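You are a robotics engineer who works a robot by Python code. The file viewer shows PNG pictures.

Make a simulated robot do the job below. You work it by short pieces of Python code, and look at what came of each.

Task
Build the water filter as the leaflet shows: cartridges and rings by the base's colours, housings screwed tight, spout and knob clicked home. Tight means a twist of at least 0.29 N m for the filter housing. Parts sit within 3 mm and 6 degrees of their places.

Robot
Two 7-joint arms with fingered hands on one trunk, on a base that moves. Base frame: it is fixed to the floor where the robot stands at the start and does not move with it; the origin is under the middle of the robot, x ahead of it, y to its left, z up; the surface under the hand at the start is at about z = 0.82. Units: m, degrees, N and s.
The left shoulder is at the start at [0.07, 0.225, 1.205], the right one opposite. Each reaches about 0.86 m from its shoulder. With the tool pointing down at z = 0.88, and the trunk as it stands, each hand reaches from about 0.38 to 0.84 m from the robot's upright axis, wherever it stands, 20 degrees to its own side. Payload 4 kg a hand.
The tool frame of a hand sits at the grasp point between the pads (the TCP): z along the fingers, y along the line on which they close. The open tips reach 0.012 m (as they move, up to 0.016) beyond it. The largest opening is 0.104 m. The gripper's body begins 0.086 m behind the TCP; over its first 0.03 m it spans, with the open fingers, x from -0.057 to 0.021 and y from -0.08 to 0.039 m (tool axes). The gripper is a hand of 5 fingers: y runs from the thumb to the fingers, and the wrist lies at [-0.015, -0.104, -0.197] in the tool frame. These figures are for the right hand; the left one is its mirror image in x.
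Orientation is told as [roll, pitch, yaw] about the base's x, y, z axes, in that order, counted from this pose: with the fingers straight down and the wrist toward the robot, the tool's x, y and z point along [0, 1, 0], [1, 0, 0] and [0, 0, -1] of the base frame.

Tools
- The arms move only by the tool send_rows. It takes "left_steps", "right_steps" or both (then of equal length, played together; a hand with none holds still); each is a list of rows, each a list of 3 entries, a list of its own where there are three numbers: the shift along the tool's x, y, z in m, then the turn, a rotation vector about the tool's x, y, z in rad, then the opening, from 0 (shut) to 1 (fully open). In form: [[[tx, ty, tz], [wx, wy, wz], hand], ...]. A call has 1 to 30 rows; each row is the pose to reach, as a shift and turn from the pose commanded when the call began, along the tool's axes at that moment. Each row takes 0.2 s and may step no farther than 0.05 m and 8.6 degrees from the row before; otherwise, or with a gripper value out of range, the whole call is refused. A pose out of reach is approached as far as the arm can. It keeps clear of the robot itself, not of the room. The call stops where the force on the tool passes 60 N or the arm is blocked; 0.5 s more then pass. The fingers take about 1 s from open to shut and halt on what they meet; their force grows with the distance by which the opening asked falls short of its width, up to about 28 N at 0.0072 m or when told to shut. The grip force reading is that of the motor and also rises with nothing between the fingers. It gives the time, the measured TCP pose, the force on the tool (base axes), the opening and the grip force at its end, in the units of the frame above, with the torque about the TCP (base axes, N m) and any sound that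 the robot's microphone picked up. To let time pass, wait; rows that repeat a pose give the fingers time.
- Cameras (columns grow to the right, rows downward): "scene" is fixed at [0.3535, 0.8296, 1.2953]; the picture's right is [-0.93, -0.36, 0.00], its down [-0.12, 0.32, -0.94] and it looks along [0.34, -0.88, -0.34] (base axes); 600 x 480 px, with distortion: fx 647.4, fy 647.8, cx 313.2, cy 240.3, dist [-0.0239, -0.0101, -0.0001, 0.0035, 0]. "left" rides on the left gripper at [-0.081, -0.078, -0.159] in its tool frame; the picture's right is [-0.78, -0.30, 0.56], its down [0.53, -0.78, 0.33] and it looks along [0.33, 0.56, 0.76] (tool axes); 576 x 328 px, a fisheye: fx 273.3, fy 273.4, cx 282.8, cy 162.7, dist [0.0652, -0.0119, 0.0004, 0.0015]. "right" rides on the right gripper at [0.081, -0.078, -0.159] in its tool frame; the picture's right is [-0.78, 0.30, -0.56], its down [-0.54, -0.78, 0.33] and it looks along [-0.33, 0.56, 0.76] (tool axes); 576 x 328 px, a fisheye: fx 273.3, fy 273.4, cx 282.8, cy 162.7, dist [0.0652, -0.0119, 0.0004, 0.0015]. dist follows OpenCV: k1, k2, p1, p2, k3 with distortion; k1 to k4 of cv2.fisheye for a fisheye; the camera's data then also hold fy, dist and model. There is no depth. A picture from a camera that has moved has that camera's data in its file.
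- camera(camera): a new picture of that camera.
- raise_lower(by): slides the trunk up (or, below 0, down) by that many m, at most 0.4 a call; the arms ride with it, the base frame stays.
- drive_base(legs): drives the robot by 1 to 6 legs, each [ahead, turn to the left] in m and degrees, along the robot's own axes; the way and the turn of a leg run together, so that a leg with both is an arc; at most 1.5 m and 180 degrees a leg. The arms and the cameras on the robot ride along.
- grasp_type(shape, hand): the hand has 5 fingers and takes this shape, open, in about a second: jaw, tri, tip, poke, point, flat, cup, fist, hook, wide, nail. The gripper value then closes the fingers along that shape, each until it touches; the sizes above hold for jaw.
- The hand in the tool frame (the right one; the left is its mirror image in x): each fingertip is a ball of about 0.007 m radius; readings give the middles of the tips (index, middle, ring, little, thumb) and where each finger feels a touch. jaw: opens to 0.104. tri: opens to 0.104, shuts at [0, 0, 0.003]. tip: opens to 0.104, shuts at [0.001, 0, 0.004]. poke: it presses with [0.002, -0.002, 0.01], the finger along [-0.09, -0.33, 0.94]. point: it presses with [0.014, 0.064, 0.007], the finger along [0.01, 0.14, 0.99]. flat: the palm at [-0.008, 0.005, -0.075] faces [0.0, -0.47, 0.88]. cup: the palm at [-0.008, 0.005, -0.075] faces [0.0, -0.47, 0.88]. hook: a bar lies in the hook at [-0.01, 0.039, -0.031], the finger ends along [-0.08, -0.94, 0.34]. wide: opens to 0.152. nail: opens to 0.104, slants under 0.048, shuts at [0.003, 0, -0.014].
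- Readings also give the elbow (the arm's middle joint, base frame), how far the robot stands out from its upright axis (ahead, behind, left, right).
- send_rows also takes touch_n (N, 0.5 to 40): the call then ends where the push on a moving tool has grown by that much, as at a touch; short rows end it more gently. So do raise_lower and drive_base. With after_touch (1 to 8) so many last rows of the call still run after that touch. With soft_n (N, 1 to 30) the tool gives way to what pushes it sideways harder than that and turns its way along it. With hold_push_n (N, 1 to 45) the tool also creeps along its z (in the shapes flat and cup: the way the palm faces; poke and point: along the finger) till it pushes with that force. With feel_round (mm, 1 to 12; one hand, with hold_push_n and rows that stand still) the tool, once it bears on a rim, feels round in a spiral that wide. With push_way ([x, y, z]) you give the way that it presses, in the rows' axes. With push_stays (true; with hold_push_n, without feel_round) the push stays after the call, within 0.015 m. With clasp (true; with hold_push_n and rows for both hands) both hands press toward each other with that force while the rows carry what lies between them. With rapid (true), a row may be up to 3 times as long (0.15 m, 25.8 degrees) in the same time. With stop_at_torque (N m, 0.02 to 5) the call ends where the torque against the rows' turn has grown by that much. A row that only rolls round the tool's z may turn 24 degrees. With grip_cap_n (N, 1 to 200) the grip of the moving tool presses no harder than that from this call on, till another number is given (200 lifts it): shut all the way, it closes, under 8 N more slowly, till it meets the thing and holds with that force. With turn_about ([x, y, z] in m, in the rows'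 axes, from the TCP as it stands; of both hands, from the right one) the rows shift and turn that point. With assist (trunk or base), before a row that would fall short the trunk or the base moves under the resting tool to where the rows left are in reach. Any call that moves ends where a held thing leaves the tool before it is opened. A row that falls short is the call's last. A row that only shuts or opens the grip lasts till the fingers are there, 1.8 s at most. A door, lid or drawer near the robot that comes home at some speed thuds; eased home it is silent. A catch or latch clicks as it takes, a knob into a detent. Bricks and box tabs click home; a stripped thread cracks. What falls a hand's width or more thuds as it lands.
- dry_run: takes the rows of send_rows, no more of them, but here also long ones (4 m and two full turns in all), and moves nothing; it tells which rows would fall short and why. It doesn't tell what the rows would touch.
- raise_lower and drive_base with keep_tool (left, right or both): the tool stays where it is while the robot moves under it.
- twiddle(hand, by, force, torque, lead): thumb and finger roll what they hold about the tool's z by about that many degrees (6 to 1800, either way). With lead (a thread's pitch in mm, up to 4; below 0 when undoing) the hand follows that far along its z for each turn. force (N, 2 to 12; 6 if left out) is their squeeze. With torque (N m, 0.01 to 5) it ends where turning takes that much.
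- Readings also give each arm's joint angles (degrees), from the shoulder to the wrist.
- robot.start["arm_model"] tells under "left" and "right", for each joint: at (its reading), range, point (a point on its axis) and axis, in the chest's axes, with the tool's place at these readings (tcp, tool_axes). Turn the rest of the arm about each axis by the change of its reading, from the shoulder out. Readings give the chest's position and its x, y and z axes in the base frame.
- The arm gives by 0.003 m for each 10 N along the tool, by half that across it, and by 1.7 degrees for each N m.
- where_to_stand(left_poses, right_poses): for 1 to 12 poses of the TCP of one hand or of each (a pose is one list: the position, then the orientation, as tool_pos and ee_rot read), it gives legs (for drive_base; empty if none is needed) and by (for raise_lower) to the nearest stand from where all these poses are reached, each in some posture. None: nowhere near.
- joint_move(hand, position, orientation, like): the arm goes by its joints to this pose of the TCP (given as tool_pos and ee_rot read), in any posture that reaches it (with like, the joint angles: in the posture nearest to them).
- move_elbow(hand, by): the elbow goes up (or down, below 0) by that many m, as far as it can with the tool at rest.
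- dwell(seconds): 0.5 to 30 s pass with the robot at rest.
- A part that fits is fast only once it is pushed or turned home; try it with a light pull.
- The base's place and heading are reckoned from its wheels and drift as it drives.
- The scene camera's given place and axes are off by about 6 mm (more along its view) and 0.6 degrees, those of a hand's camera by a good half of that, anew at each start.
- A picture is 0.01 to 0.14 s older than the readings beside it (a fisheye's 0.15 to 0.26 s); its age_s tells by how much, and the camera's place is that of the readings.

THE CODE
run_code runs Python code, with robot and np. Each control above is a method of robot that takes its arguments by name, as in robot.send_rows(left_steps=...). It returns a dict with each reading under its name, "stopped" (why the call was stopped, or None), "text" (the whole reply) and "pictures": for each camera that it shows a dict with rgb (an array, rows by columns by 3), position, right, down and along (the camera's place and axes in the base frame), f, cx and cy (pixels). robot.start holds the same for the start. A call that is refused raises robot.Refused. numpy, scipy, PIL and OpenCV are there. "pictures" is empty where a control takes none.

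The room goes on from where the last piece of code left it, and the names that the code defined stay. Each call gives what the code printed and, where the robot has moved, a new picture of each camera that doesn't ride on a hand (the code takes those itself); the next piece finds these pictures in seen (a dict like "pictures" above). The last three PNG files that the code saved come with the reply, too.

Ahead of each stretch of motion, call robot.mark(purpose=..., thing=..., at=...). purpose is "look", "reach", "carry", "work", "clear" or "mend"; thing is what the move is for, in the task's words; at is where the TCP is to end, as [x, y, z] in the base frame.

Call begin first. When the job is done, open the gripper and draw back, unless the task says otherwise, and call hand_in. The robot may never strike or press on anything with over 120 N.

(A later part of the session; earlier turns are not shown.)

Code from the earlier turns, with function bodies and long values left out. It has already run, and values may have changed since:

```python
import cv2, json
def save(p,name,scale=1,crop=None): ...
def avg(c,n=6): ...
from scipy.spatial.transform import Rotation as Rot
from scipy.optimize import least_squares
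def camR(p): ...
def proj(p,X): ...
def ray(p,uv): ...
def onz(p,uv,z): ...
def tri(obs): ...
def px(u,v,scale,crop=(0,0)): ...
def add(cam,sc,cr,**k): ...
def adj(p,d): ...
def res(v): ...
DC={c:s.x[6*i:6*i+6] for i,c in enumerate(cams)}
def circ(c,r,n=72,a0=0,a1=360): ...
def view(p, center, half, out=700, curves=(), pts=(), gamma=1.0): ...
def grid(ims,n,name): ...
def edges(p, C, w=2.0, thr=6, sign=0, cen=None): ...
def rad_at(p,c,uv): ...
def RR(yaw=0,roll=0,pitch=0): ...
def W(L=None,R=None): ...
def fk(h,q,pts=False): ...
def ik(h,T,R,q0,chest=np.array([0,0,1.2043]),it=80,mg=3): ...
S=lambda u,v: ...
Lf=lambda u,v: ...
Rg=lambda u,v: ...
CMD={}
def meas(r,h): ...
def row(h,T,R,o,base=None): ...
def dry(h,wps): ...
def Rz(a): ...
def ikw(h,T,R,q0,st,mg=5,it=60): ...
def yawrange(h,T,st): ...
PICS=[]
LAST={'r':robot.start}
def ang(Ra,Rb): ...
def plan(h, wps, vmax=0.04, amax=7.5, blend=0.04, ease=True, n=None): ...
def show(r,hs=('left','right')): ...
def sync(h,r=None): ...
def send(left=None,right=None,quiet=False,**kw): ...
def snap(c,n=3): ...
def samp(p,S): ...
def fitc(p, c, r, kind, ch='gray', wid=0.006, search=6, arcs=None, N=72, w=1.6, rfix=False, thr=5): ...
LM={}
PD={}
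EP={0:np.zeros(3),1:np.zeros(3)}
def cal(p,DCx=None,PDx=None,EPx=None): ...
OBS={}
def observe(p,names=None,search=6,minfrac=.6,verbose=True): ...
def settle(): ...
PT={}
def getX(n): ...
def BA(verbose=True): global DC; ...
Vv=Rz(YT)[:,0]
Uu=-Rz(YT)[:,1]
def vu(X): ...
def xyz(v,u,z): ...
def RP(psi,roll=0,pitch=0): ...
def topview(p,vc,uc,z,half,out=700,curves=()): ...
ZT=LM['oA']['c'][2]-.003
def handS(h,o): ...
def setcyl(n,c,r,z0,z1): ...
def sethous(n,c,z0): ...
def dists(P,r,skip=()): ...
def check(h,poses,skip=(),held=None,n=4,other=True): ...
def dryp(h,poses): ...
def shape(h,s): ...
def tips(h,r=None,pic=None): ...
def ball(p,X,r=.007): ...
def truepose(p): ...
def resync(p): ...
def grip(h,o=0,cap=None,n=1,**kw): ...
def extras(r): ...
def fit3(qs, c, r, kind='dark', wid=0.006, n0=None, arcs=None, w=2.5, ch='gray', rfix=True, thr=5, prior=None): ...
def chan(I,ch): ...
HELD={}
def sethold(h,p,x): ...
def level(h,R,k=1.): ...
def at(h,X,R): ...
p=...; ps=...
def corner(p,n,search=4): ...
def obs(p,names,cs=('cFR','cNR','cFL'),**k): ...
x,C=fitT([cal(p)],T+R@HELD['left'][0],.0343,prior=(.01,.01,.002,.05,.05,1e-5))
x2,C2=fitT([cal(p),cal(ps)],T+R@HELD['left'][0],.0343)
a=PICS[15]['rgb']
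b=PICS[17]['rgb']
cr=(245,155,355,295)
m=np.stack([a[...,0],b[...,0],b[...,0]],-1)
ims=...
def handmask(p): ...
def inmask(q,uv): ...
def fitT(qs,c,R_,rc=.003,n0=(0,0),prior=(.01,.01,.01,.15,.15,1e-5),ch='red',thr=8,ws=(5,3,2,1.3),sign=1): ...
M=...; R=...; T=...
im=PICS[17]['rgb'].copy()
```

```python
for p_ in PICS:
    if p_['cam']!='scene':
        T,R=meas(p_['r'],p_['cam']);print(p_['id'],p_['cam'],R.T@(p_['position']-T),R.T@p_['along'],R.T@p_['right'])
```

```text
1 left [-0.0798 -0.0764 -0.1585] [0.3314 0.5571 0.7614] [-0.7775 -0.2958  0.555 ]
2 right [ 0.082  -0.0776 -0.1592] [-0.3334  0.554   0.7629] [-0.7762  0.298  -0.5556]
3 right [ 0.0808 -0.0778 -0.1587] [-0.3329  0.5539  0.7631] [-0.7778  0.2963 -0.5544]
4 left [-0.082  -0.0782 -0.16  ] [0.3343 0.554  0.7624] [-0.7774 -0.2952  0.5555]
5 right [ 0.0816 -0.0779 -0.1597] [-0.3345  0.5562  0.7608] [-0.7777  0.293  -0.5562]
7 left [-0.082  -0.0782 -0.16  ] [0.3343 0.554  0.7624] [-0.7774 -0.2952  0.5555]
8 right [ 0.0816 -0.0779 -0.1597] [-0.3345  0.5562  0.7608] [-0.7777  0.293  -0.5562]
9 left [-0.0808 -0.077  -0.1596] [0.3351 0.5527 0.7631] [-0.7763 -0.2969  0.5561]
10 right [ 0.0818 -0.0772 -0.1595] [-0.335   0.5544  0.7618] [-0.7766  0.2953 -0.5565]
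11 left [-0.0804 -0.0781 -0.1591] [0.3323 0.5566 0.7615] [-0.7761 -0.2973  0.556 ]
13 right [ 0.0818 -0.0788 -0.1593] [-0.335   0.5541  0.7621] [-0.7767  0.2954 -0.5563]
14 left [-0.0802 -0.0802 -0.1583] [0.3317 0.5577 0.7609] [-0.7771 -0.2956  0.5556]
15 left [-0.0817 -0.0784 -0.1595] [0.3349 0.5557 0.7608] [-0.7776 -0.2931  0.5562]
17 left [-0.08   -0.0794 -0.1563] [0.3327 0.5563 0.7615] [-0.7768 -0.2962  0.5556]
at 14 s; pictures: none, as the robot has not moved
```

```python
MOUNT={}
for h,sg in(('left',-1),('right',1)):
    al=np.array([-.3338*sg,.5551,.7619]);rt=np.array([-.777,.2958*sg,-.5557*sg]);dn=np.cross(al,rt)
    MOUNT[h]=(np.array([.0812*sg,-.078,-.159]),camR(dict(right=rt,down=dn,along=al)))
def fuse(p):
    if p['cam']=='scene' or 'T' in p: return p
    h=p['cam'];m,Mr=MOUNT[h];T1,R1=meas(p['r'],h);R2=camR(p)@Mr.T
    R=Rot.from_matrix([R1,R2]).mean().as_matrix();T2=p['position']-R2@m;T=(T1+T2)/2
    p['T']=T;p['R']=R;p['position']=T+R@m;p['right'],p['down'],p['along']=(R@Mr).T;return p
for p_ in PICS: fuse(p_)
_snap=snap
def snap(c,n=3): return fuse(_snap(c,n))
def cal(p,DCx=None,PDx=None,EPx=None):
    DCx=DCx or DC;PDx=PD if PDx is None else PDx;EPx=EPx or EP
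    q=adj(p,DCx[p['cam']])
    if p['cam']!='scene':
        d=PDx.get(p['id'],np.zeros(6));R=camR(q);T=p['T'];M=Rot.from_rotvec(d[3:]).as_matrix()
        pos=T+d[:3]+M@(q['position']-T);R=M@R
        if p['epoch']==0: e=EPx[0];M=Rz(np.degrees(e[2]));pos=M@pos+[e[0],e[1],0];R=M@R
        q['position']=pos;q['right'],q['down'],q['along']=R.T
    return q
def truepose(p):
    d=PD.get(p['id'],np.zeros(6));return p['T']+d[:3],Rot.from_rotvec(d[3:]).as_matrix()@p['R']
def tips(h,r=None,pic=None):
    r=r or (pic['r'] if pic else LAST['r']);T,R=truepose(pic) if pic else meas(r,h)
    return T+np.array(r[h+'_fingertips'])@R.T
def handmask(p):
    h=p['cam'];q=cal(p);T,R=truepose(p);ft=np.array(p['r'][h+'_fingertips']);sg=-1 if h=='left' else 1
    M=np.zeros(p['rgb'].shape[:2],np.uint8);t=ft[4]
    chains=[[(t,.0095),(t+[0,0,-.016],.012),(np.array([-.001*sg,.65*t[1]-.012,-.04]),.014),(np.array([0,.3*t[1]-.021,-.07]),.018)]]
    for j in (0,1):
        f=ft[j];chains.append([(f,.008),(np.array([f[0],f[1]+.008,-.013]),.011),(np.array([f[0],.6*f[1]+.02,-.035]),.012),(np.array([f[0],.03,-.07]),.016)])
    for ch in chains:
        for (a,ra),(b,rb) in zip(ch,ch[1:]):
            for s in np.linspace(0,1,6):
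                X=T+R@(a+(b-a)*s);cv2.fillPoly(M,[proj(q,ball(q,X,ra+(rb-ra)*s)).round().astype(np.int32)],1)
    p['mask']=M;return M
for n in ['p1T','p2T','p3T']: LM[n]['r']=.0064;LM[n]['c'][2]=.9035
for k in list(OBS):
    if k[1] in('p1T','p2T','p3T') and k[0]==0: del OBS[k]
p=PICS[17];ps=PICS[18];obs(p,['p3','hole','p2T','p3T'],minfrac=.5)
for i in (1,2,9,10): obs(PICS[i],[],search=2)
BA()
for pp_,ss in ((PICS[15],PICS[16]),(PICS[17],PICS[18])):
    M=handmask(pp_);T,R=truepose(pp_)
    x_,_=fitT([cal(pp_)],T+R@HELD['left'][0],.0343);print(R.T@(x_[:3]-T),(x_[:2]-LM['p2']['c'][:2])*1000)
    x_,_=fitT([cal(pp_),cal(ss)],T+R@HELD['left'][0],.0343);print(R.T@(x_[:3]-T),(x_[:2]-LM['p2']['c'][:2])*1000)
```

```text
17 left p3 d=[ 0.6 -1.4] r=28.6 f=1.00 | hole d=[ 0.8 -2. ] r=6.7 f=1.00 | p2T d=[-0.  -0.6] r=6.8 f=0.93 | p3T d=[ 0.3 -1.4] r=6.8 f=0.94
  corners [('cFR', array([-0.6, -1.3])), ('cNR', array([ 0.1, -1.5])), ('cFL', array([-0.8, -0.6]))]
1 left oA d=[-1. -0.] r=34.1 f=1.00 | oC d=[-1.3 -0.4] r=34.2 f=0.65 | p1 d=[-1.   0.1] r=28.7 f=0.96 | p2 d=[-1.3 -0.2] r=28.4 f=1.00 | p3 d=[-1.1 -0.5] r=28.4 f=1.00 | hole d=[-1.2 -0.3] r=6.7 f=1.00 | cap1 d=[-1.5 -0.1] r=21.3 f=1.00 | cap2 d=[-1.3  0.2] r=21.3 f=0.99 | cap3 d=[-1.4  0. ] r=21.2 f=1.00 | cartO d=[-1.3 -0.1] r=8.2 f=1.00 | cartK d=[-1.3 -0.1] r=8.1 f=0.94 | rW d=[-0.8 -0.1] r=22.4 f=1.00 | rO d=[-0.8 -0.2] r=22.2 f=0.79 | p1T d=[-1.3  0.2] r=6.7 f=0.99 | p2T d=[-1.8 -0.3] r=6.2 f=1.00 | p3T d=[-1.2  0. ] r=6.3 f=0.90
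  corners [('cFR', array([0.6, 0.7])), ('cNR', array([0.4, 0.6])), ('cFL', array([0.1, 0.4]))]
2 right oA d=[ 0.3 -0.4] r=34.1 f=1.00 | oC d=[ 0.3 -0.4] r=34.2 f=1.00 | hole d=[ 0.3 -0.3] r=6.8 f=1.00 | cap1 d=[ 0.2 -0.4] r=21.1 f=1.00 | cap2 d=[ 0.3 -0.3] r=21.1 f=1.00 | cap3 d=[ 0.2 -0.5] r=21.0 f=0.99 | cartO d=[ 0.7 -0.8] r=8.3 f=1.00 | rW d=[ 0.4 -0.2] r=22.3 f=0.88 | rO d=[ 0.4 -0.3] r=22.2 f=1.00
  corners [('cFR', array([ 0.2, -0.1])), ('cNR', array([-0.1,  0.1])), ('cFL', None)]
9 left oA d=[ 0.4 -0.7] r=34.1 f=1.00 | oC d=[-0.1 -0.9] r=34.3 f=1.00 | hole d=[ 0.1 -0.7] r=6.9 f=1.00 | cap1 d=[ 0.1 -0.6] r=21.2 f=1.00 | cap2 d=[-0.  -0.3] r=21.2 f=1.00 | cap3 d=[-0.  -0.5] r=21.3 f=0.99 | cartO d=[-0.3 -0.4] r=8.2 f=0.94 | cartK d=[-0.1 -0.3] r=8.3 f=1.00 | rW d=[ 0.6 -0.5] r=22.4 f=0.88 | rO d=[ 0.2 -0.6] r=22.3 f=1.00
  corners [('cFR', array([ 0.2, -0.2])), ('cNR', None), ('cFL', None)]
10 right oA d=[-0.6  0.1] r=34.2 f=0.68 | oC d=[-0.2  0.4] r=34.2 f=1.00 | hole d=[-0.3  0. ] r=6.8 f=1.00 | cap1 d=[-0.7  0.1] r=21.2 f=1.00 | cap2 d=[-0.5  0.1] r=21.1 f=0.99 | cap3 d=[-0.4 -0.1] r=21.1 f=1.00 | cartO d=[-0.1 -0.5] r=8.2 f=0.94 | cartW d=[-0.4 -0.1] r=8.0 f=0.86 | rW d=[-0.4  0. ] r=22.2 f=0.99 | rO d=[-0.2  0.1] r=22.3 f=1.00 | rK d=[-0.2 -0.1] r=22.5 f=0.89
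  corners [('cFR', array([-0.3,  0.1])), ('cNR', None), ('cFL', None)]
cost 56.6 nobs 214 EP [-1.394   1.0012  1.3447]
scene [  0.3   5.2  -5.9 -13.7  -5.7   2.4] sd [2.2 2.1 2.3 1.7 2.3 1.5]
left [ 0.8 -0.9 -4.6 -7.  -1.5  2.1] sd [1.3 1.2 1.7 1.9 1.8 2. ]
right [-0.2  0.4 -2.7 -3.3  4.8  0.3] sd [1.4 1.4 1.9 2.4 2.3 2.2]
pic 10 [ 0.2 -0.4 -0.1 -0.9 -0.6 -1. ]
pic 11 [-0.2 -0.1  0.5 -0.2  0.2 -0.6]
pic 15 [-0.1  0.2  0.3  0.3  0.1 -0. ]
pic 17 [ 0.1  0.3 -0.4  1.  -0.5 -0. ]
bad [(0, 'rO', [-0.9, -0.6])]
cFL[0.6475, 0.2795, 0.8789] cFR[0.5277, -0.0803, 0.879] cNR[0.4236, -0.0454, 0.879] cap1[0.6133, -0.0458, 0.8587] cap1T[0.6134, -0.0457, 0.8729] cap2[0.5926, -0.1075, 0.8587] cap2T[0.5926, -0.1075, 0.8725] cap3[0.5721, -0.1691, 0.8587] cap3T[0.5721, -0.169, 0.873] cartK[0.8275, 0.0931, 0.9439] cartO[0.6702, -0.0607, 0.9437] cartW[0.4274, -0.1602, 0.9437] collar[0.8682, 0.1781, 0.8499] hA[0.7652, -0.0426, 0.9961] hB[0.707, -0.2127, 0.996] hC[0.5325, -0.2444, 0.996] hole[0.5074, -0.0367, 0.8791] oA[0.7597, 0.1547, 0.841] oB[0.6603, 0.0443, 0.8493] oC[0.6625, -0.3116, 0.841] p1[0.5783, 0.2456, 0.899] p1T[0.5783, 0.2456, 0.9035] p2[0.5463, 0.1505, 0.899] p2T[0.5463, 0.1506, 0.9035] p3[0.5149, 0.0559, 0.899] p3T[0.5149, 0.0559, 0.9035] rK[0.3848, -0.2548, 0.8461] rO[0.7394, -0.1166, 0.8507] rW[0.8082, 0.0281, 0.8508] stem[0.4628, -0.0059, 0.895] sd p2 [1.2173 1.1678 1.917 ]
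fitT [0.6598 0.0454 0.8709] tilt [2.6 0.2] r 0.0343 n [41, 57] med 0.17
[-0.0002 -0.0042  0.0041] [ 113.4271 -105.1584]
fitT [0.6599 0.0454 0.8705] tilt [ 2.8 -0. ] r 0.0343 n [41, 57, 60, 71] med 0.27
[-0.0001 -0.0041  0.0045] [ 113.5517 -105.0915]
fitT [0.5459 0.1525 0.9105] tilt [-0.1 -0.6] r 0.0343 n [43, 54] med 0.15
[ 0.0002 -0.0037  0.0052] [-0.3988  2.0063]
fitT [0.5451 0.1528 0.9123] tilt [ 0.6 -0.1] r 0.0343 n [43, 53, 71, 59] med 0.21
[-0.0003 -0.0045  0.0034] [-1.2784  2.2613]
at 14 s; pictures: none, as the robot has not moved
```

```python
def rel(h,d=(0,0,0),o=None,R=None): return (CMD[h][0]+np.asarray(d,float),CMD[h][1] if R is None else R,CMD[h][2] if o is None else o)
def line(h,pts,step=.005,o=None):
    out=[];a=np.zeros(3)
    for b in pts:
        b=np.asarray(b,float);n=max(1,int(np.ceil(np.linalg.norm(b-a)/step-1e-6)))
        out+=[rel(h,a+(b-a)*(i+1)/n,o) for i in range(n)];a=b
    return out
print(truepose(p)[0],CMD['left'][0])
d=np.array([.0008,-.0021,0])
r=send(left=line('left',[d+[0,0,-.003],d+[0,0,-.0245]]),touch_n=3);extras(r)
p=snap('left');ps=snap('scene');grid([view(cal(q),LM['p2']['c']-[0,0,.01],.06,750) for q in (p,ps)],2,'a.png')
```

```text
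[0.5486 0.15   0.9158] [0.5506 0.1487 0.9165]
left pos [0.5516, 0.1463, 0.8933] cmd [0.5514 0.1466 0.892 ] rot [-2.3, -0.7, -43.8] F [-0.5, 0.3, 1.5] Tq [-0.05, -0.09, -0.03] open 0.0666 grip 7.7 q [44.3, 74.1, -63.7, 126.5, 58.0, -46.0, 23.4] elb [0.3221, 0.495, 1.1379]
t 15.9 stopped None {'left_touch': [[-0.0066, 0.0295, 0.0042], [0.0087, 0.0307, 0.0069], None, None, [0.0005, -0.0421, 0.0031]], "left joints allow a turn about the tool's z of": [200.0, -130.0]}
  > left_touch: [[-0.0066, 0.0295, 0.0042], [0.0087, 0.0307, 0.0069], -, -, [0.0005, -0.0421, 0.0031]]
at 16 s; pictures: scene, a.png
```

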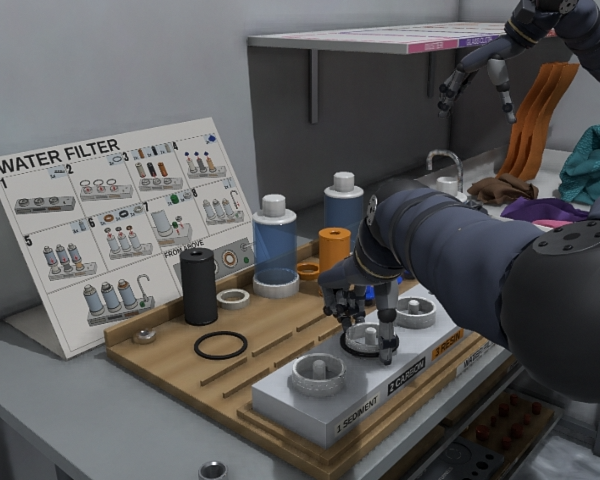

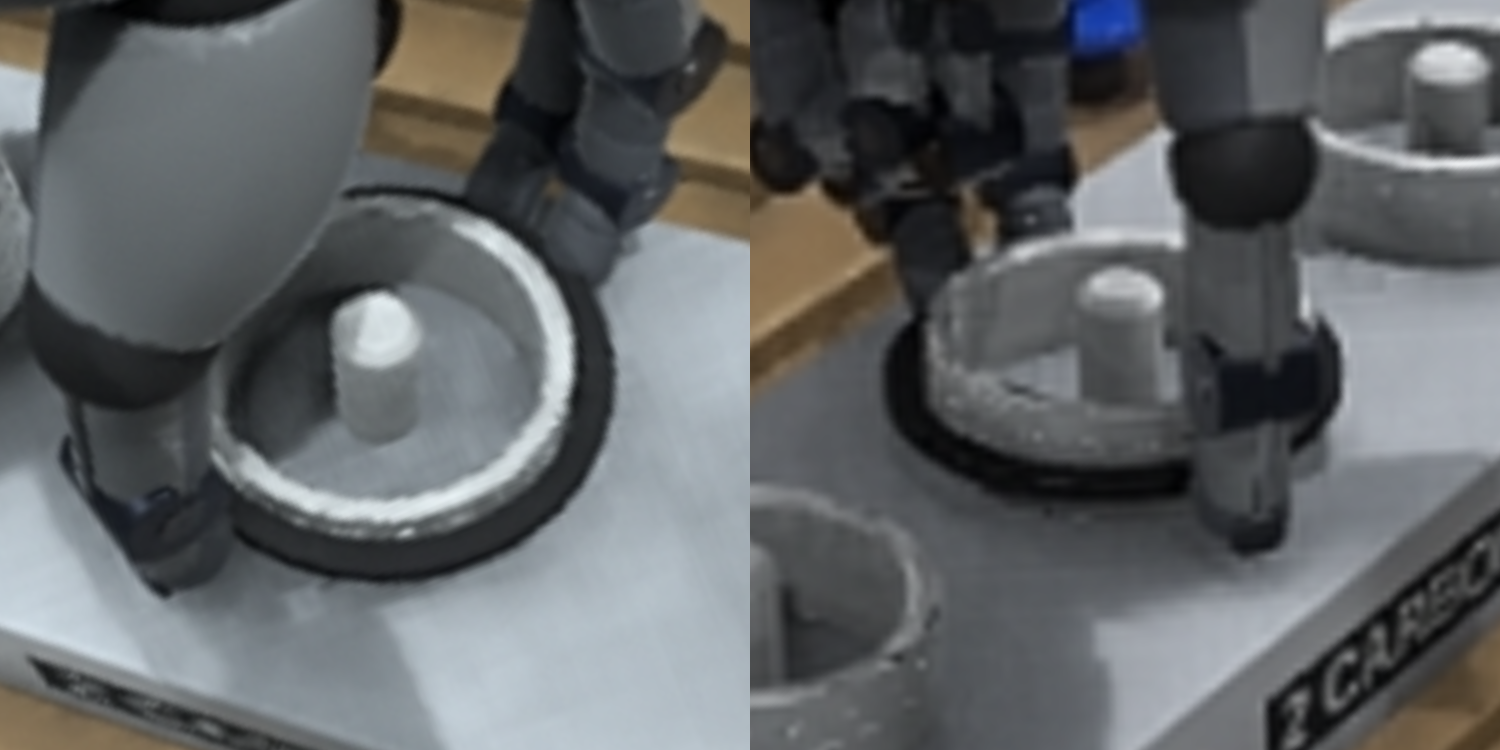

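```python
def look(h,names,cs=('cFR','cNR','cFL'),ba=True,**k):
    r=settle();p=snap(h);handmask(p);obs(p,names,cs,**k) if names else None
    if ba and names: BA(False)
    T,R=truepose(p);print('true-cmd',((T-CMD[h][0])*1000).round(1),np.degrees(Rot.from_matrix(R@CMD[h][1].T).as_rotvec()).round(2),'PD',(PD.get(p['id'],np.zeros(6))*1000).round(1));return p
robot.mark(purpose='clear',thing='O-ring on the middle collar',at=[.551,.147,.93])
send(left=[rel('left',[0,0,.0005],.84)],quiet=True)
c=LM['oA']['c'];R=RP(45);T=np.r_[c[:2],.872]-R@[.0004,.001,0]
robot.mark(purpose='reach',thing='second O-ring',at=T.tolist())
pp=plan('left',[rel('left',[0,0,.06]),(T+[0,0,.075],R,.84),(T,R,.84)],blend=.035);check('left',pp,skip=['p2'])
if dryp('left',pp):
    send(left=pp);p=look('left',['oA','rW','cartK','cartO','cap1']);save(p,'l.png',2.5);ps=snap('scene');save(view(cal(ps),LM['p2']['c'],.07),'a.png')
```

```text
clearance [('base', 21, 'row0', 's5'), ('cartK', 40, 'row13', 's4'), ('collar', 41, 'row13', 's0'), ('p3', 48, 'row0', 's0')]
dry: every row is in reach
left pos [0.7598, 0.1545, 0.8726] cmd [0.759  0.1539 0.872 ] rot [-0.1, 0.0, 26.6] F [0.3, 0.0, 0.3] Tq [0.02, -0.02, 0.0] open 0.0868 grip 0.1 q [57.4, 38.8, -64.6, 86.4, 28.7, -83.9, 79.5] elb [0.4492, 0.3495, 1.0661]
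t 20.9 stopped None {"left joints allow a turn about the tool's z of": [140.0, -90.0]}
21 left oA d=[0.2 0.4] r=34.0 f=0.99 | rW d=[-0.   0.3] r=22.3 f=0.92 | cartK d=[-1.6 -0.6] r=7.7 f=0.92
  corners [('cFR', None), ('cNR', None), ('cFL', None)]
true-cmd [ 0.9 -0.8  0.4] [-0.19 -0.15 -0.14] PD [-0.  -0.1  0.6 -0.7  0.2  0.3]
at 21 s; pictures: scene, l.png, a.png
```

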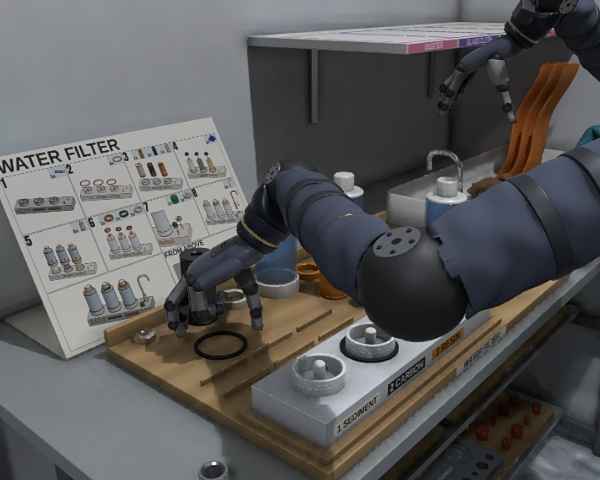

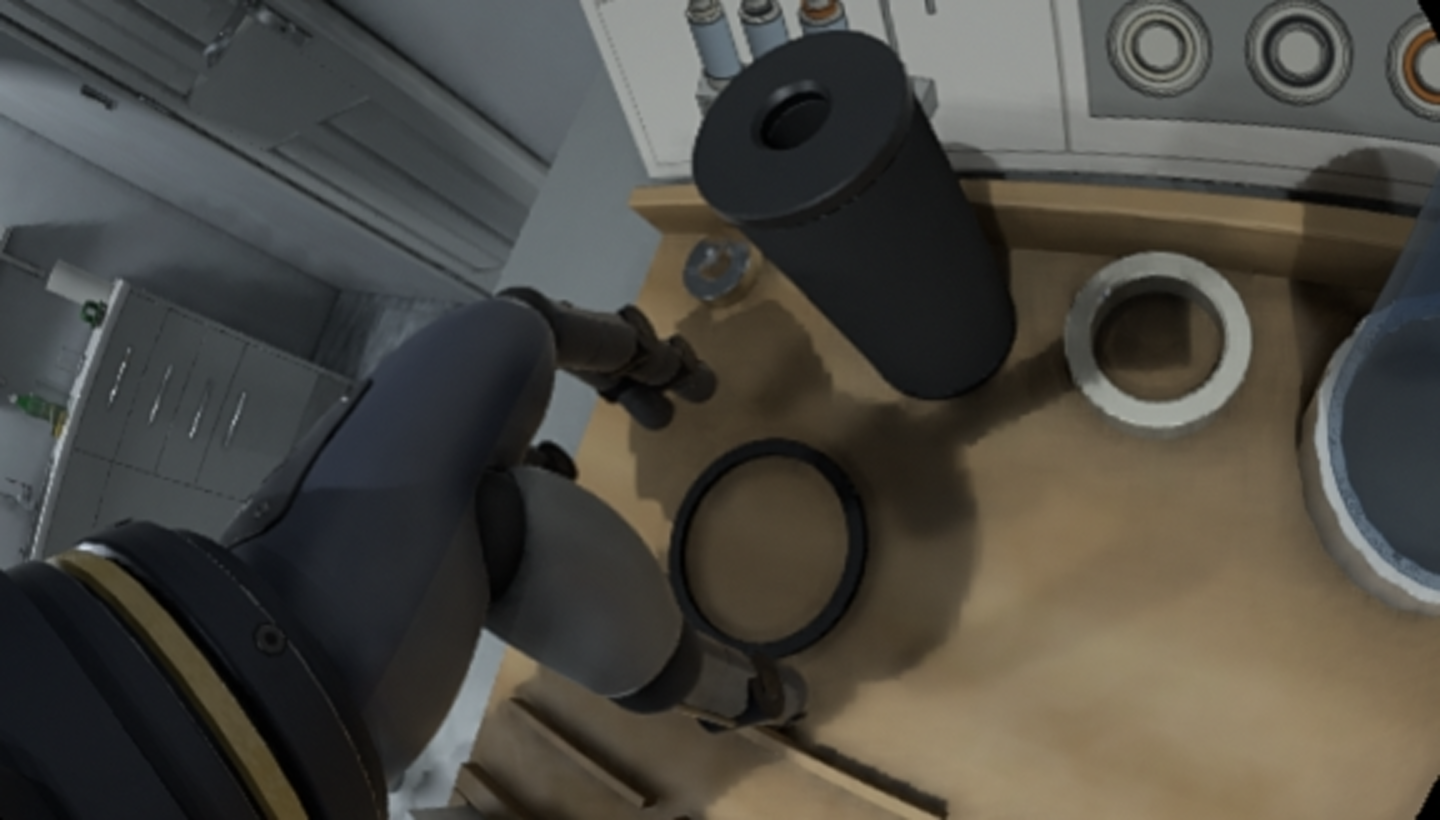

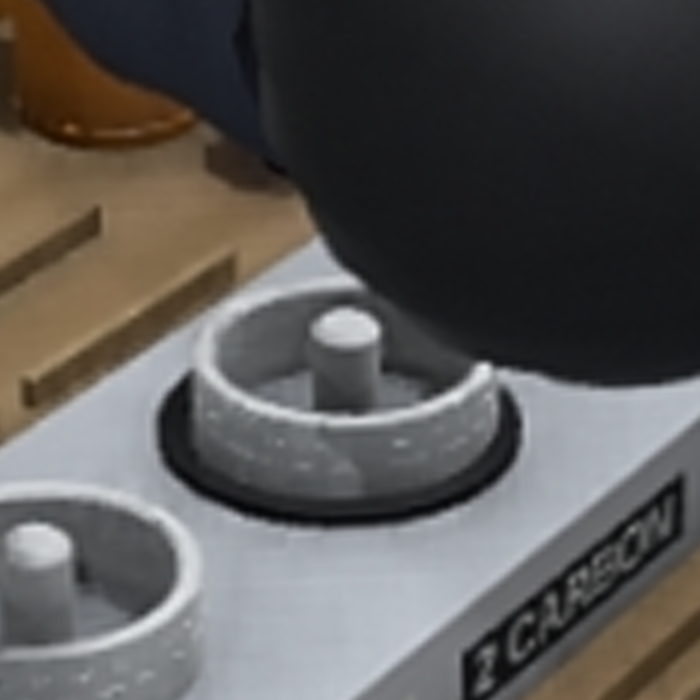

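```python
OBS.pop((21,'cartK'),None);BA(False);p=PICS[21]
T,R=truepose(p);c=LM['oA']['c'];print(c,T)
d=np.r_[c[:2],0]-R@[0,-.001,0]-T;d[2]=0;print(d)
r=send(left=line('left',[d+[0,0,-.012],d+[0,0,-.018]],step=.006)+[rel('left',d+[0,0,-z]) for z in (.020,.022,.024,.026,.028)],touch_n=2);extras(r)
```

```text
[0.7595 0.155  0.8412] [0.7599 0.1531 0.8718]
[0.0006 0.0023 0.    ]
left pos [0.7606, 0.1551, 0.8506] cmd [0.7606 0.1551 0.8506] rot [-0.2, -0.2, 26.6] F [0.1, 0.3, -1.2] Tq [0.02, -0.01, 0.0] open 0.0871 grip 0.1 q [55.6, 38.2, -65.0, 84.5, 27.1, -81.6, 80.0] elb [0.4496, 0.3485, 1.0599]
t 23.3 stopped stopped in row 7 (left hand): the force on the tool changed by as much as was asked; the commanded pose now lies on the row's line, as far along as the tool got {'left_touch': [None, [0.0128, 0.0514, 0.0122], None, None, None], "left joints allow a turn about the tool's z of": [130.0, -90.0], 'stopped in row 7 (left hand)': "the force on the tool changed by as much as was asked; the commanded pose now lies on the row's line, as far along as the tool got"}
  > left_touch: [-, [0.0128, 0.0514, 0.0122], -, -, -]
at 23 s; pictures: scene
```

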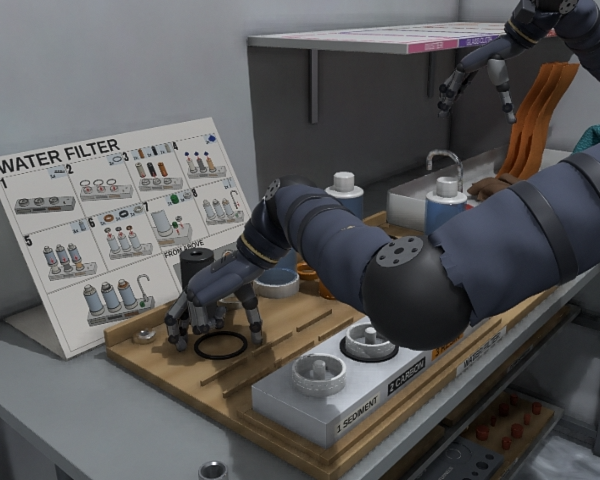

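```python
r=grip('left',0,cap=8,hold_push_n=3);extras(r)
p=snap('left');ps=snap('scene');grid([view(cal(q),LM['oA']['c'],.06,750,gamma=.7) for q in (p,ps)],2,'a.png')
```

```text
left pos [0.7606, 0.1549, 0.8525] cmd [0.7606 0.1549 0.8525] rot [-0.3, -0.2, 26.5] F [0.7, -0.4, 4.8] Tq [-0.01, 0.02, 0.01] open 0.0599 grip 5.6 q [55.6, 38.3, -64.9, 84.6, 27.2, -81.4, 79.9] elb [0.4477, 0.352, 1.0603]
t 25.0 stopped None {'left_touch': [[-0.0083, 0.0344, 0.0095], [0.0085, 0.0348, 0.0094], None, None, [0.0004, -0.0362, 0.0092]], "left joints allow a turn about the tool's z of": [130.0, -90.0]}
tips [[-0.0087, 0.0371, 0.0042], [0.0087, 0.0377, 0.0034], [0.026, -0.0064, -0.0596], [0.0361, -0.0085, -0.0648], [-0.0001, -0.0384, 0.003]]
  > left_touch: [[-0.0083, 0.0344, 0.0095], [0.0085, 0.0348, 0.0094], -, -, [0.0004, -0.0362, 0.0092]]
at 25 s; pictures: scene, a.png
```

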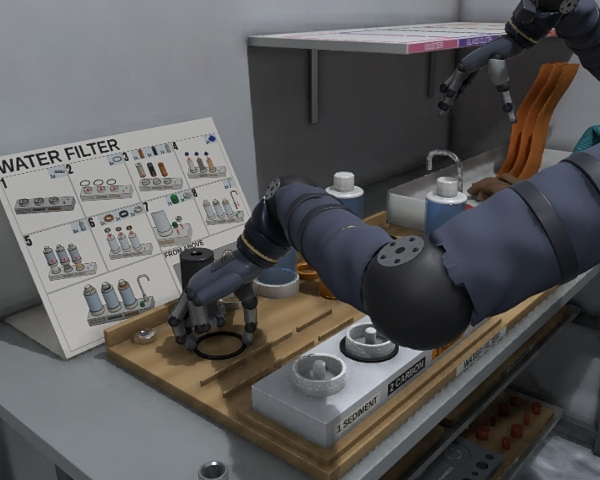

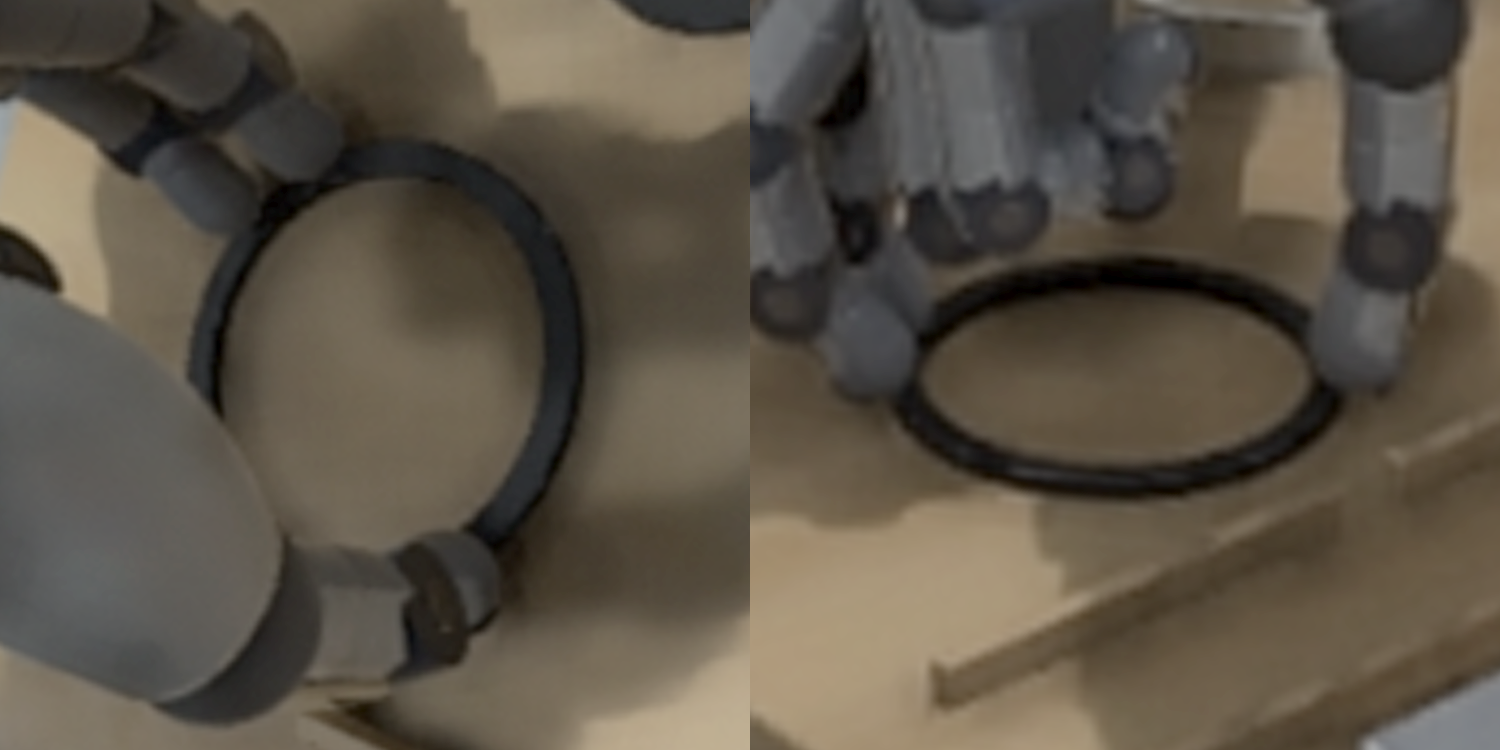

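```python
robot.mark(purpose='mend',thing='second O-ring (seat the tips lower)',at=[.7606,.155,.848])
send(left=[rel('left',[0,0,.001],.73)],quiet=True)
r=send(left=[rel('left',[0,0,-z]) for z in (.002,.0035,.005,.006,.007,.008)],touch_n=7);extras(r);print(r['left_fingertips'])
```

```text
left pos [0.7604, 0.1539, 0.8529] cmd [0.7604 0.1539 0.8529] rot [-0.2, -0.3, 26.5] F [-0.9, -1.2, 3.1] Tq [0.09, -0.1, 0.04] open 0.0762 grip 0.1 q [55.5, 38.1, -64.8, 84.4, 26.8, -81.6, 80.0] elb [0.447, 0.3507, 1.0574]
t 27.4 stopped stopped in row 6 (left hand): the force on the tool changed by as much as was asked; the commanded pose now lies on the row's line, as far along as the tool got {'left_touch': [None, [0.0117, 0.0463, 0.0121], None, None, None], "left joints allow a turn about the tool's z of": [130.0, -90.0], 'stopped in row 6 (left hand)': "the force on the tool changed by as much as was asked; the commanded pose now lies on the row's line, as far along as the tool got"}
  > left_touch: [-, [0.0117, 0.0463, 0.0121], -, -, -]
[[-0.0091, 0.0448, 0.0038], [0.0099, 0.0459, 0.004], [0.0248, -0.0072, -0.055], [0.0354, -0.0077, -0.0618], [-0.0005, -0.0461, 0.0028]]
at 27 s; pictures: scene
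```

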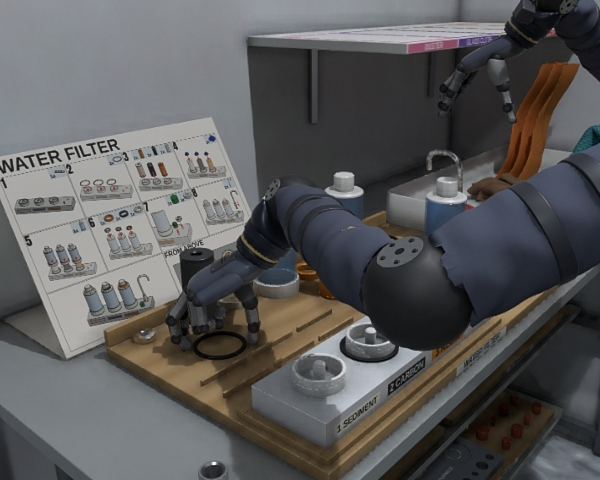

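```python
p=look('left',['rW'],cs=(),ba=False);ps=snap('scene',5);r=LAST['r'];print(r['left_mean force'],r['left_touch'],r['left_tool_pos'],p['T'])
T,R=truepose(p);x,C=fitT([cal(p)],LM['oA']['c'],.0343,prior=(.01,.01,.01,.005,.005,1e-5));print('ring in tool',R.T@(x[:3]-T))
x,C=fitT([cal(ps)],LM['oA']['c'],.0343,prior=(.01,.01,.0002,.005,.005,1e-5))
tp=tips('left',pic=p)
grid([view(cal(ps),tp[k],.025,750,[circ([tp[j][0],tp[j][1],ZT],.001,8) for j in (0,1,4)]+[ball(cal(ps),tp[j]) for j in (0,1,4)],gamma=.7) for k in (1,4)],2,'a.png')
grid([view(cal(p),tp[k],.025,750,gamma=.6) for k in (1,4)],2,'b.png')
```

```text
25 left rW d=[ 0.1 -0.4] r=22.4 f=0.85
  corners []
true-cmd [-0.5  0.5 -0.7] [ 0.03 -0.04 -0.01] PD [0. 0. 0. 0. 0. 0.]
[-0.75, 0.04, 3.48] [None, [0.0124, 0.0468, 0.0124], None, None, None] [0.7601, 0.1537, 0.8529] [0.7599 0.1544 0.8522]
fitT [0.7607 0.1563 0.8405] tilt [-0.1 -0. ] r 0.0343 n [52, 58] med 0.18
ring in tool [0.0014 0.0015 0.0118]
fitT [0.7607 0.1555 0.8412] tilt [0.4 0.3] r 0.0343 n [89, 90] med 0.12
at 28 s; pictures: scene, a.png, b.png
```

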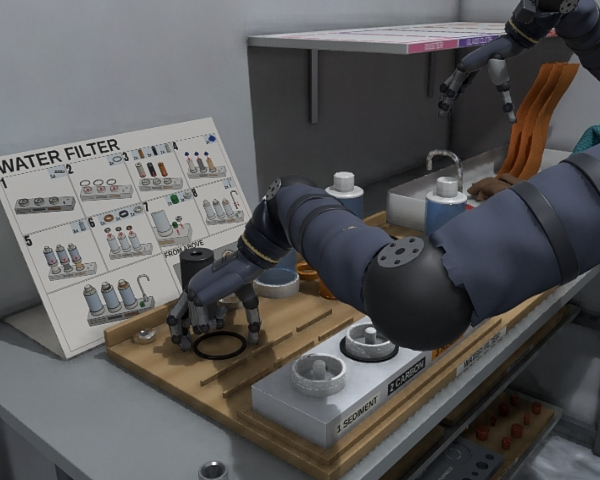

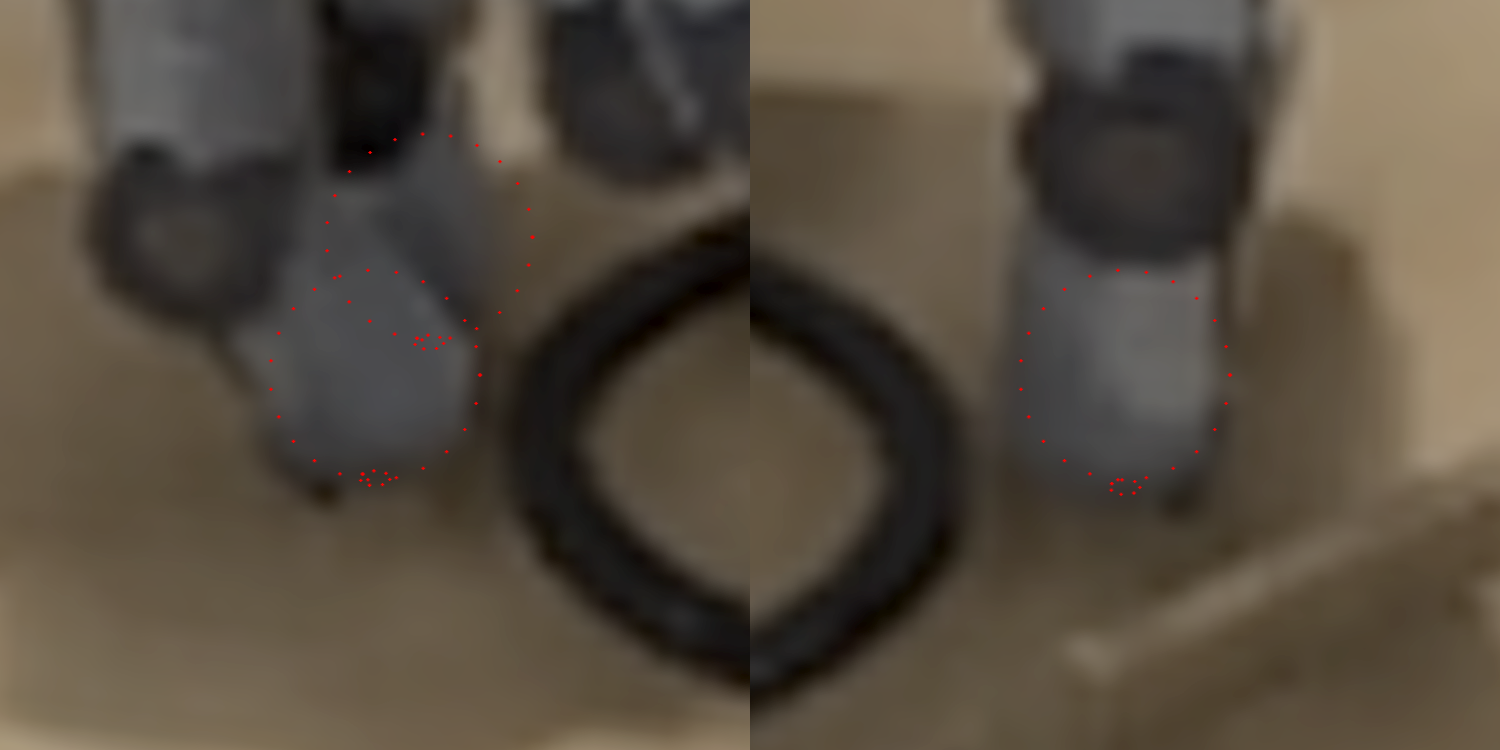

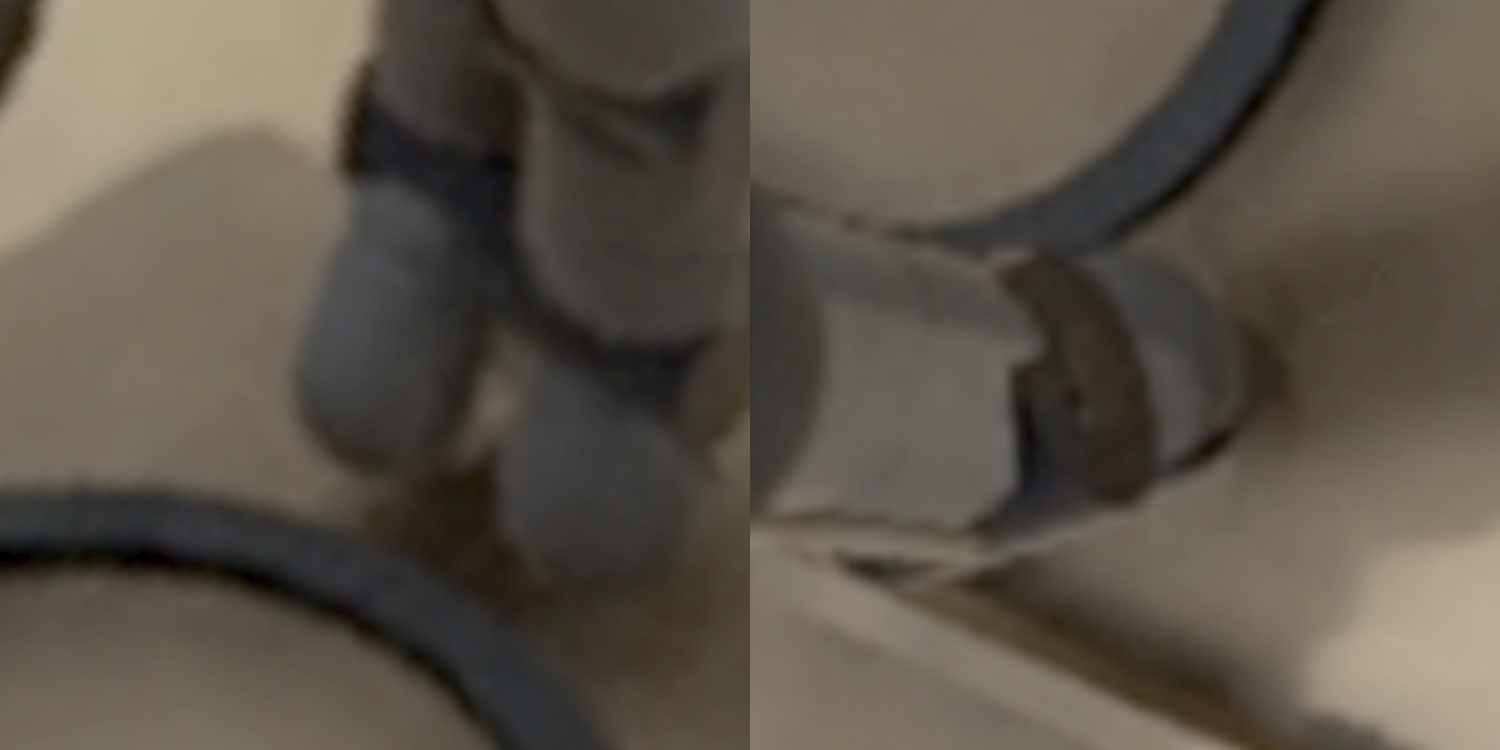

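```python
LM['oA']['c'][:2]=[.7605,.1558];LM['oA']['gone']=True
robot.mark(purpose='mend',thing='second O-ring (nail pinch on its cord)',at=[.730,.140,.845])
R=RP(45);c=LM['oA']['c'];Pn=c+R@[0,-.0343,0]
send(left=plan('left',[rel('left',[0,0,.022]),(np.r_[Pn[:2],.88],R)],blend=.012),quiet=True)
shape('left','nail')
r=send(left=[(np.r_[Pn[:2],.872],R,.5),(np.r_[Pn[:2],.865],R,.17),(np.r_[Pn[:2],.862],R,.17)]);
p=look('left',['rW'],cs=(),ba=False);r=LAST['r'];print(r['left_fingertips'],r['left_opening']);ps=snap('scene')
T,R=truepose(p);x,C=fitT([cal(p)],c,.0343,prior=(.01,.01,.0002,.005,.005,1e-5));print('ring in tool',R.T@(x[:3]-T))
tp=tips('left',pic=p)
grid([view(cal(q),Pn+[0,0,.015],.06,750,[ball(cal(q),tp[j]) for j in (0,1,4)],gamma=.7) for q in (p,ps)],2,'a.png')
```

```text
left nail [[-0.0006, 0.0584, 0.0022], [0.0089, -0.0025, -0.0452], [0.0248, -0.0072, -0.055], [0.0354, -0.0077, -0.0618], [0.0006, -0.0591, 0.002]] 0.0969 [0.7281, 0.1404, 0.8783]
left pos [0.7298, 0.1409, 0.86] cmd [0.7298 0.1405 0.862 ] rot [-0.2, 0.2, 26.4] F [0.3, -0.5, 0.7] Tq [0.02, -0.02, -0.01] open 0.035 grip 0.0 q [53.8, 39.3, -64.0, 92.1, 26.5, -86.9, 82.8] elb [0.4407, 0.3559, 1.056]
t 31.1 stopped None {"left joints allow a turn about the tool's z of": [160.0, -110.0]}
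27 left rW d=[0.6 0.4] r=22.3 f=0.94
  corners []
true-cmd [ 0.4  1.3 -2.6] [-0.23  0.12 -0.1 ] PD [0. 0. 0. 0. 0. 0.]
[[-0.0031, 0.0145, -0.0144], [0.0091, -0.0035, -0.0476], [0.0252, -0.0069, -0.0559], [0.0354, -0.0077, -0.0618], [-0.0026, -0.0212, -0.0149]] 0.0219
fitT [0.7611 0.1565 0.8412] tilt [-0.   0.2] r 0.0343 n [51, 53] med 0.19
ring in tool [-0.0005  0.0342  0.0181]
at 32 s; pictures: scene, a.png
```

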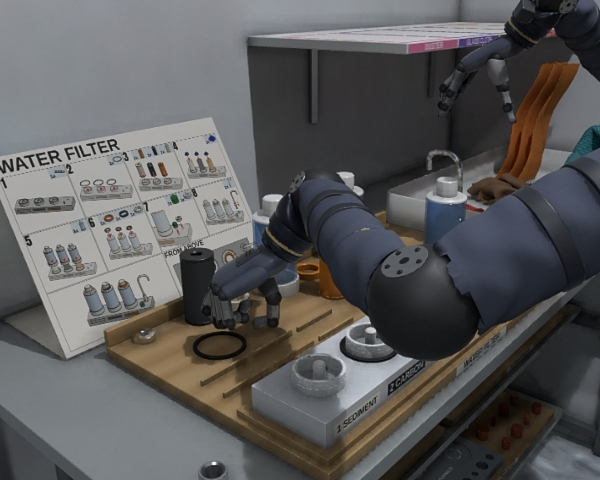

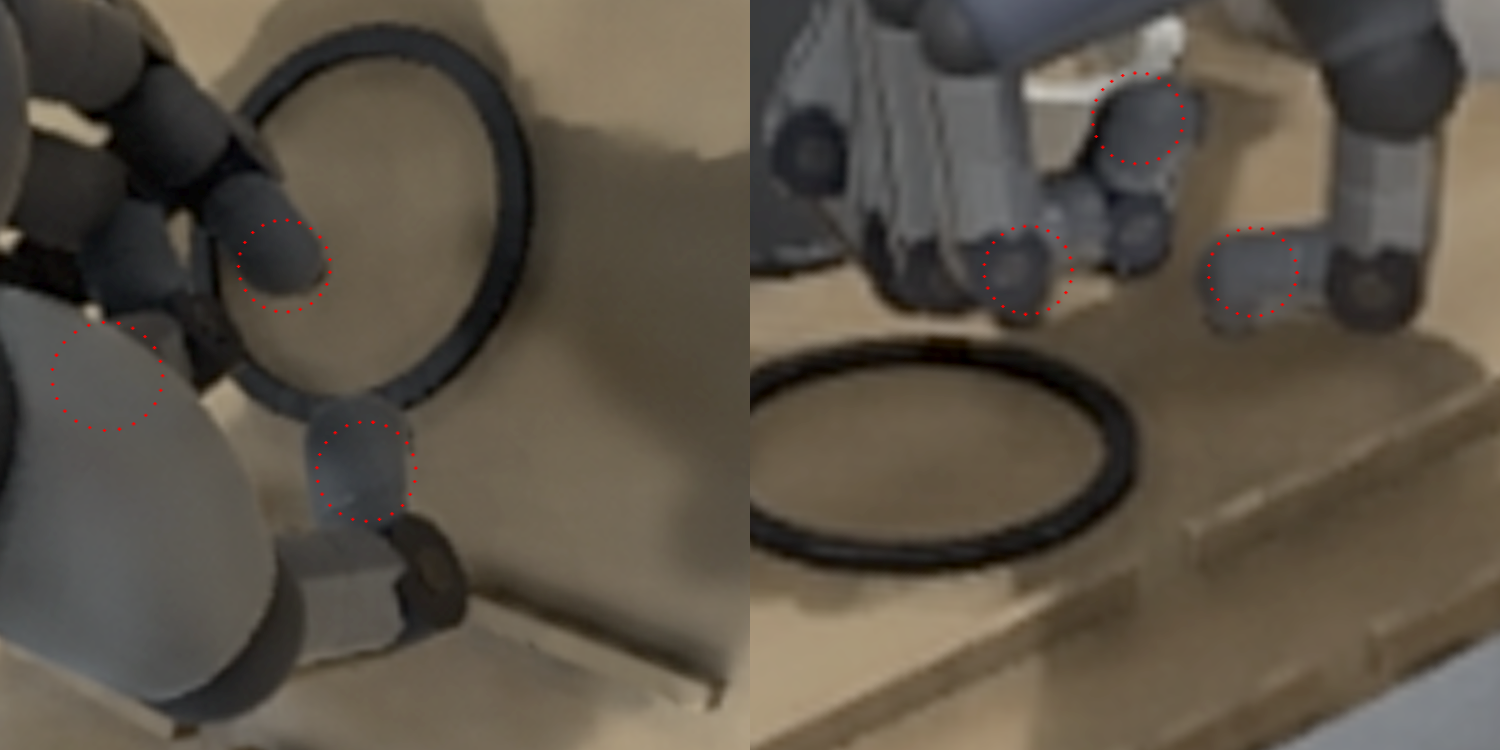

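```python
c=np.r_[x[:2],.8412]-[.0004,.0004,0];Tt,_=truepose(p);err=Tt-CMD['left'][0];err[2]=0;print(err)
R=RP(62);Pn=c+R@[0,-.0343,0];T=Pn-R@[-.003,-.003,0]-err*.6
pp=plan('left',[(np.r_[T[:2],.846],R,.16)],vmax=.01,amax=6)
check('left',pp+[(np.r_[T[:2],.833],R,.16)],skip=[])
r=send(left=pp)
r=send(left=[rel('left',[0,0,-z]) for z in (.004,.007,.009,.011,.013,.015,.017,.019)],touch_n=3);extras(r);print(r['left_fingertips'],r['left_opening'])
p=snap('left');ps=snap('scene');tp=tips('left',pic=p)
grid([view(cal(q),Pn+[0,0,.005],.05,750,gamma=.7) for q in (p,ps)],2,'a.png')
```

```text
[0.0004 0.0013 0.    ]
clearance [('hA', 13, 'row5', 's32'), ('hAk', 22, 'row5', 's32'), ('cartK', 45, 'row0', 's4'), ('cartO', 65, 'row5', 's32')]
left pos [0.7353, 0.1378, 0.8433] cmd [0.7357 0.1359 0.846 ] rot [0.0, 0.4, 43.4] F [-0.1, -0.2, -1.1] Tq [-0.01, -0.01, 0.0] open 0.0178 grip 0.0 q [54.4, 32.3, -64.1, 83.7, 23.7, -95.5, 95.5] elb [0.4543, 0.3188, 1.0462]
t 33.0 stopped None {"left joints allow a turn about the tool's z of": [170.0, -80.0]}
left pos [0.7346, 0.1363, 0.8331] cmd [0.7346 0.1363 0.8331] rot [0.1, 0.4, 43.3] F [0.0, -0.1, 1.4] Tq [0.02, 0.0, 0.0] open 0.0169 grip 0.1 q [53.5, 31.8, -64.3, 82.7, 22.9, -94.3, 95.7] elb [0.4547, 0.3182, 1.0384]
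t 34.8 stopped stopped in row 6 (left hand): the force on the tool changed by as much as was asked; the commanded pose now lies on the row's line, as far along as the tool got {'left_touch': [[-0.0067, 0.0196, -0.007], None, None, None, None], "left joints allow a turn about the tool's z of": [160.0, -80.0], 'stopped in row 6 (left hand)': "the force on the tool changed by as much as was asked; the commanded pose now lies on the row's line, as far along as the tool got"}
  > left_touch: [[-0.0067, 0.0196, -0.007], -, -, -, -]
[[-0.003, 0.0154, -0.0133], [0.0092, -0.0038, -0.0469], [0.0247, -0.0073, -0.0545], [0.0356, -0.0093, -0.0618], [-0.0022, -0.0166, -0.0146]] 0.0169
at 35 s; pictures: scene, a.png
```

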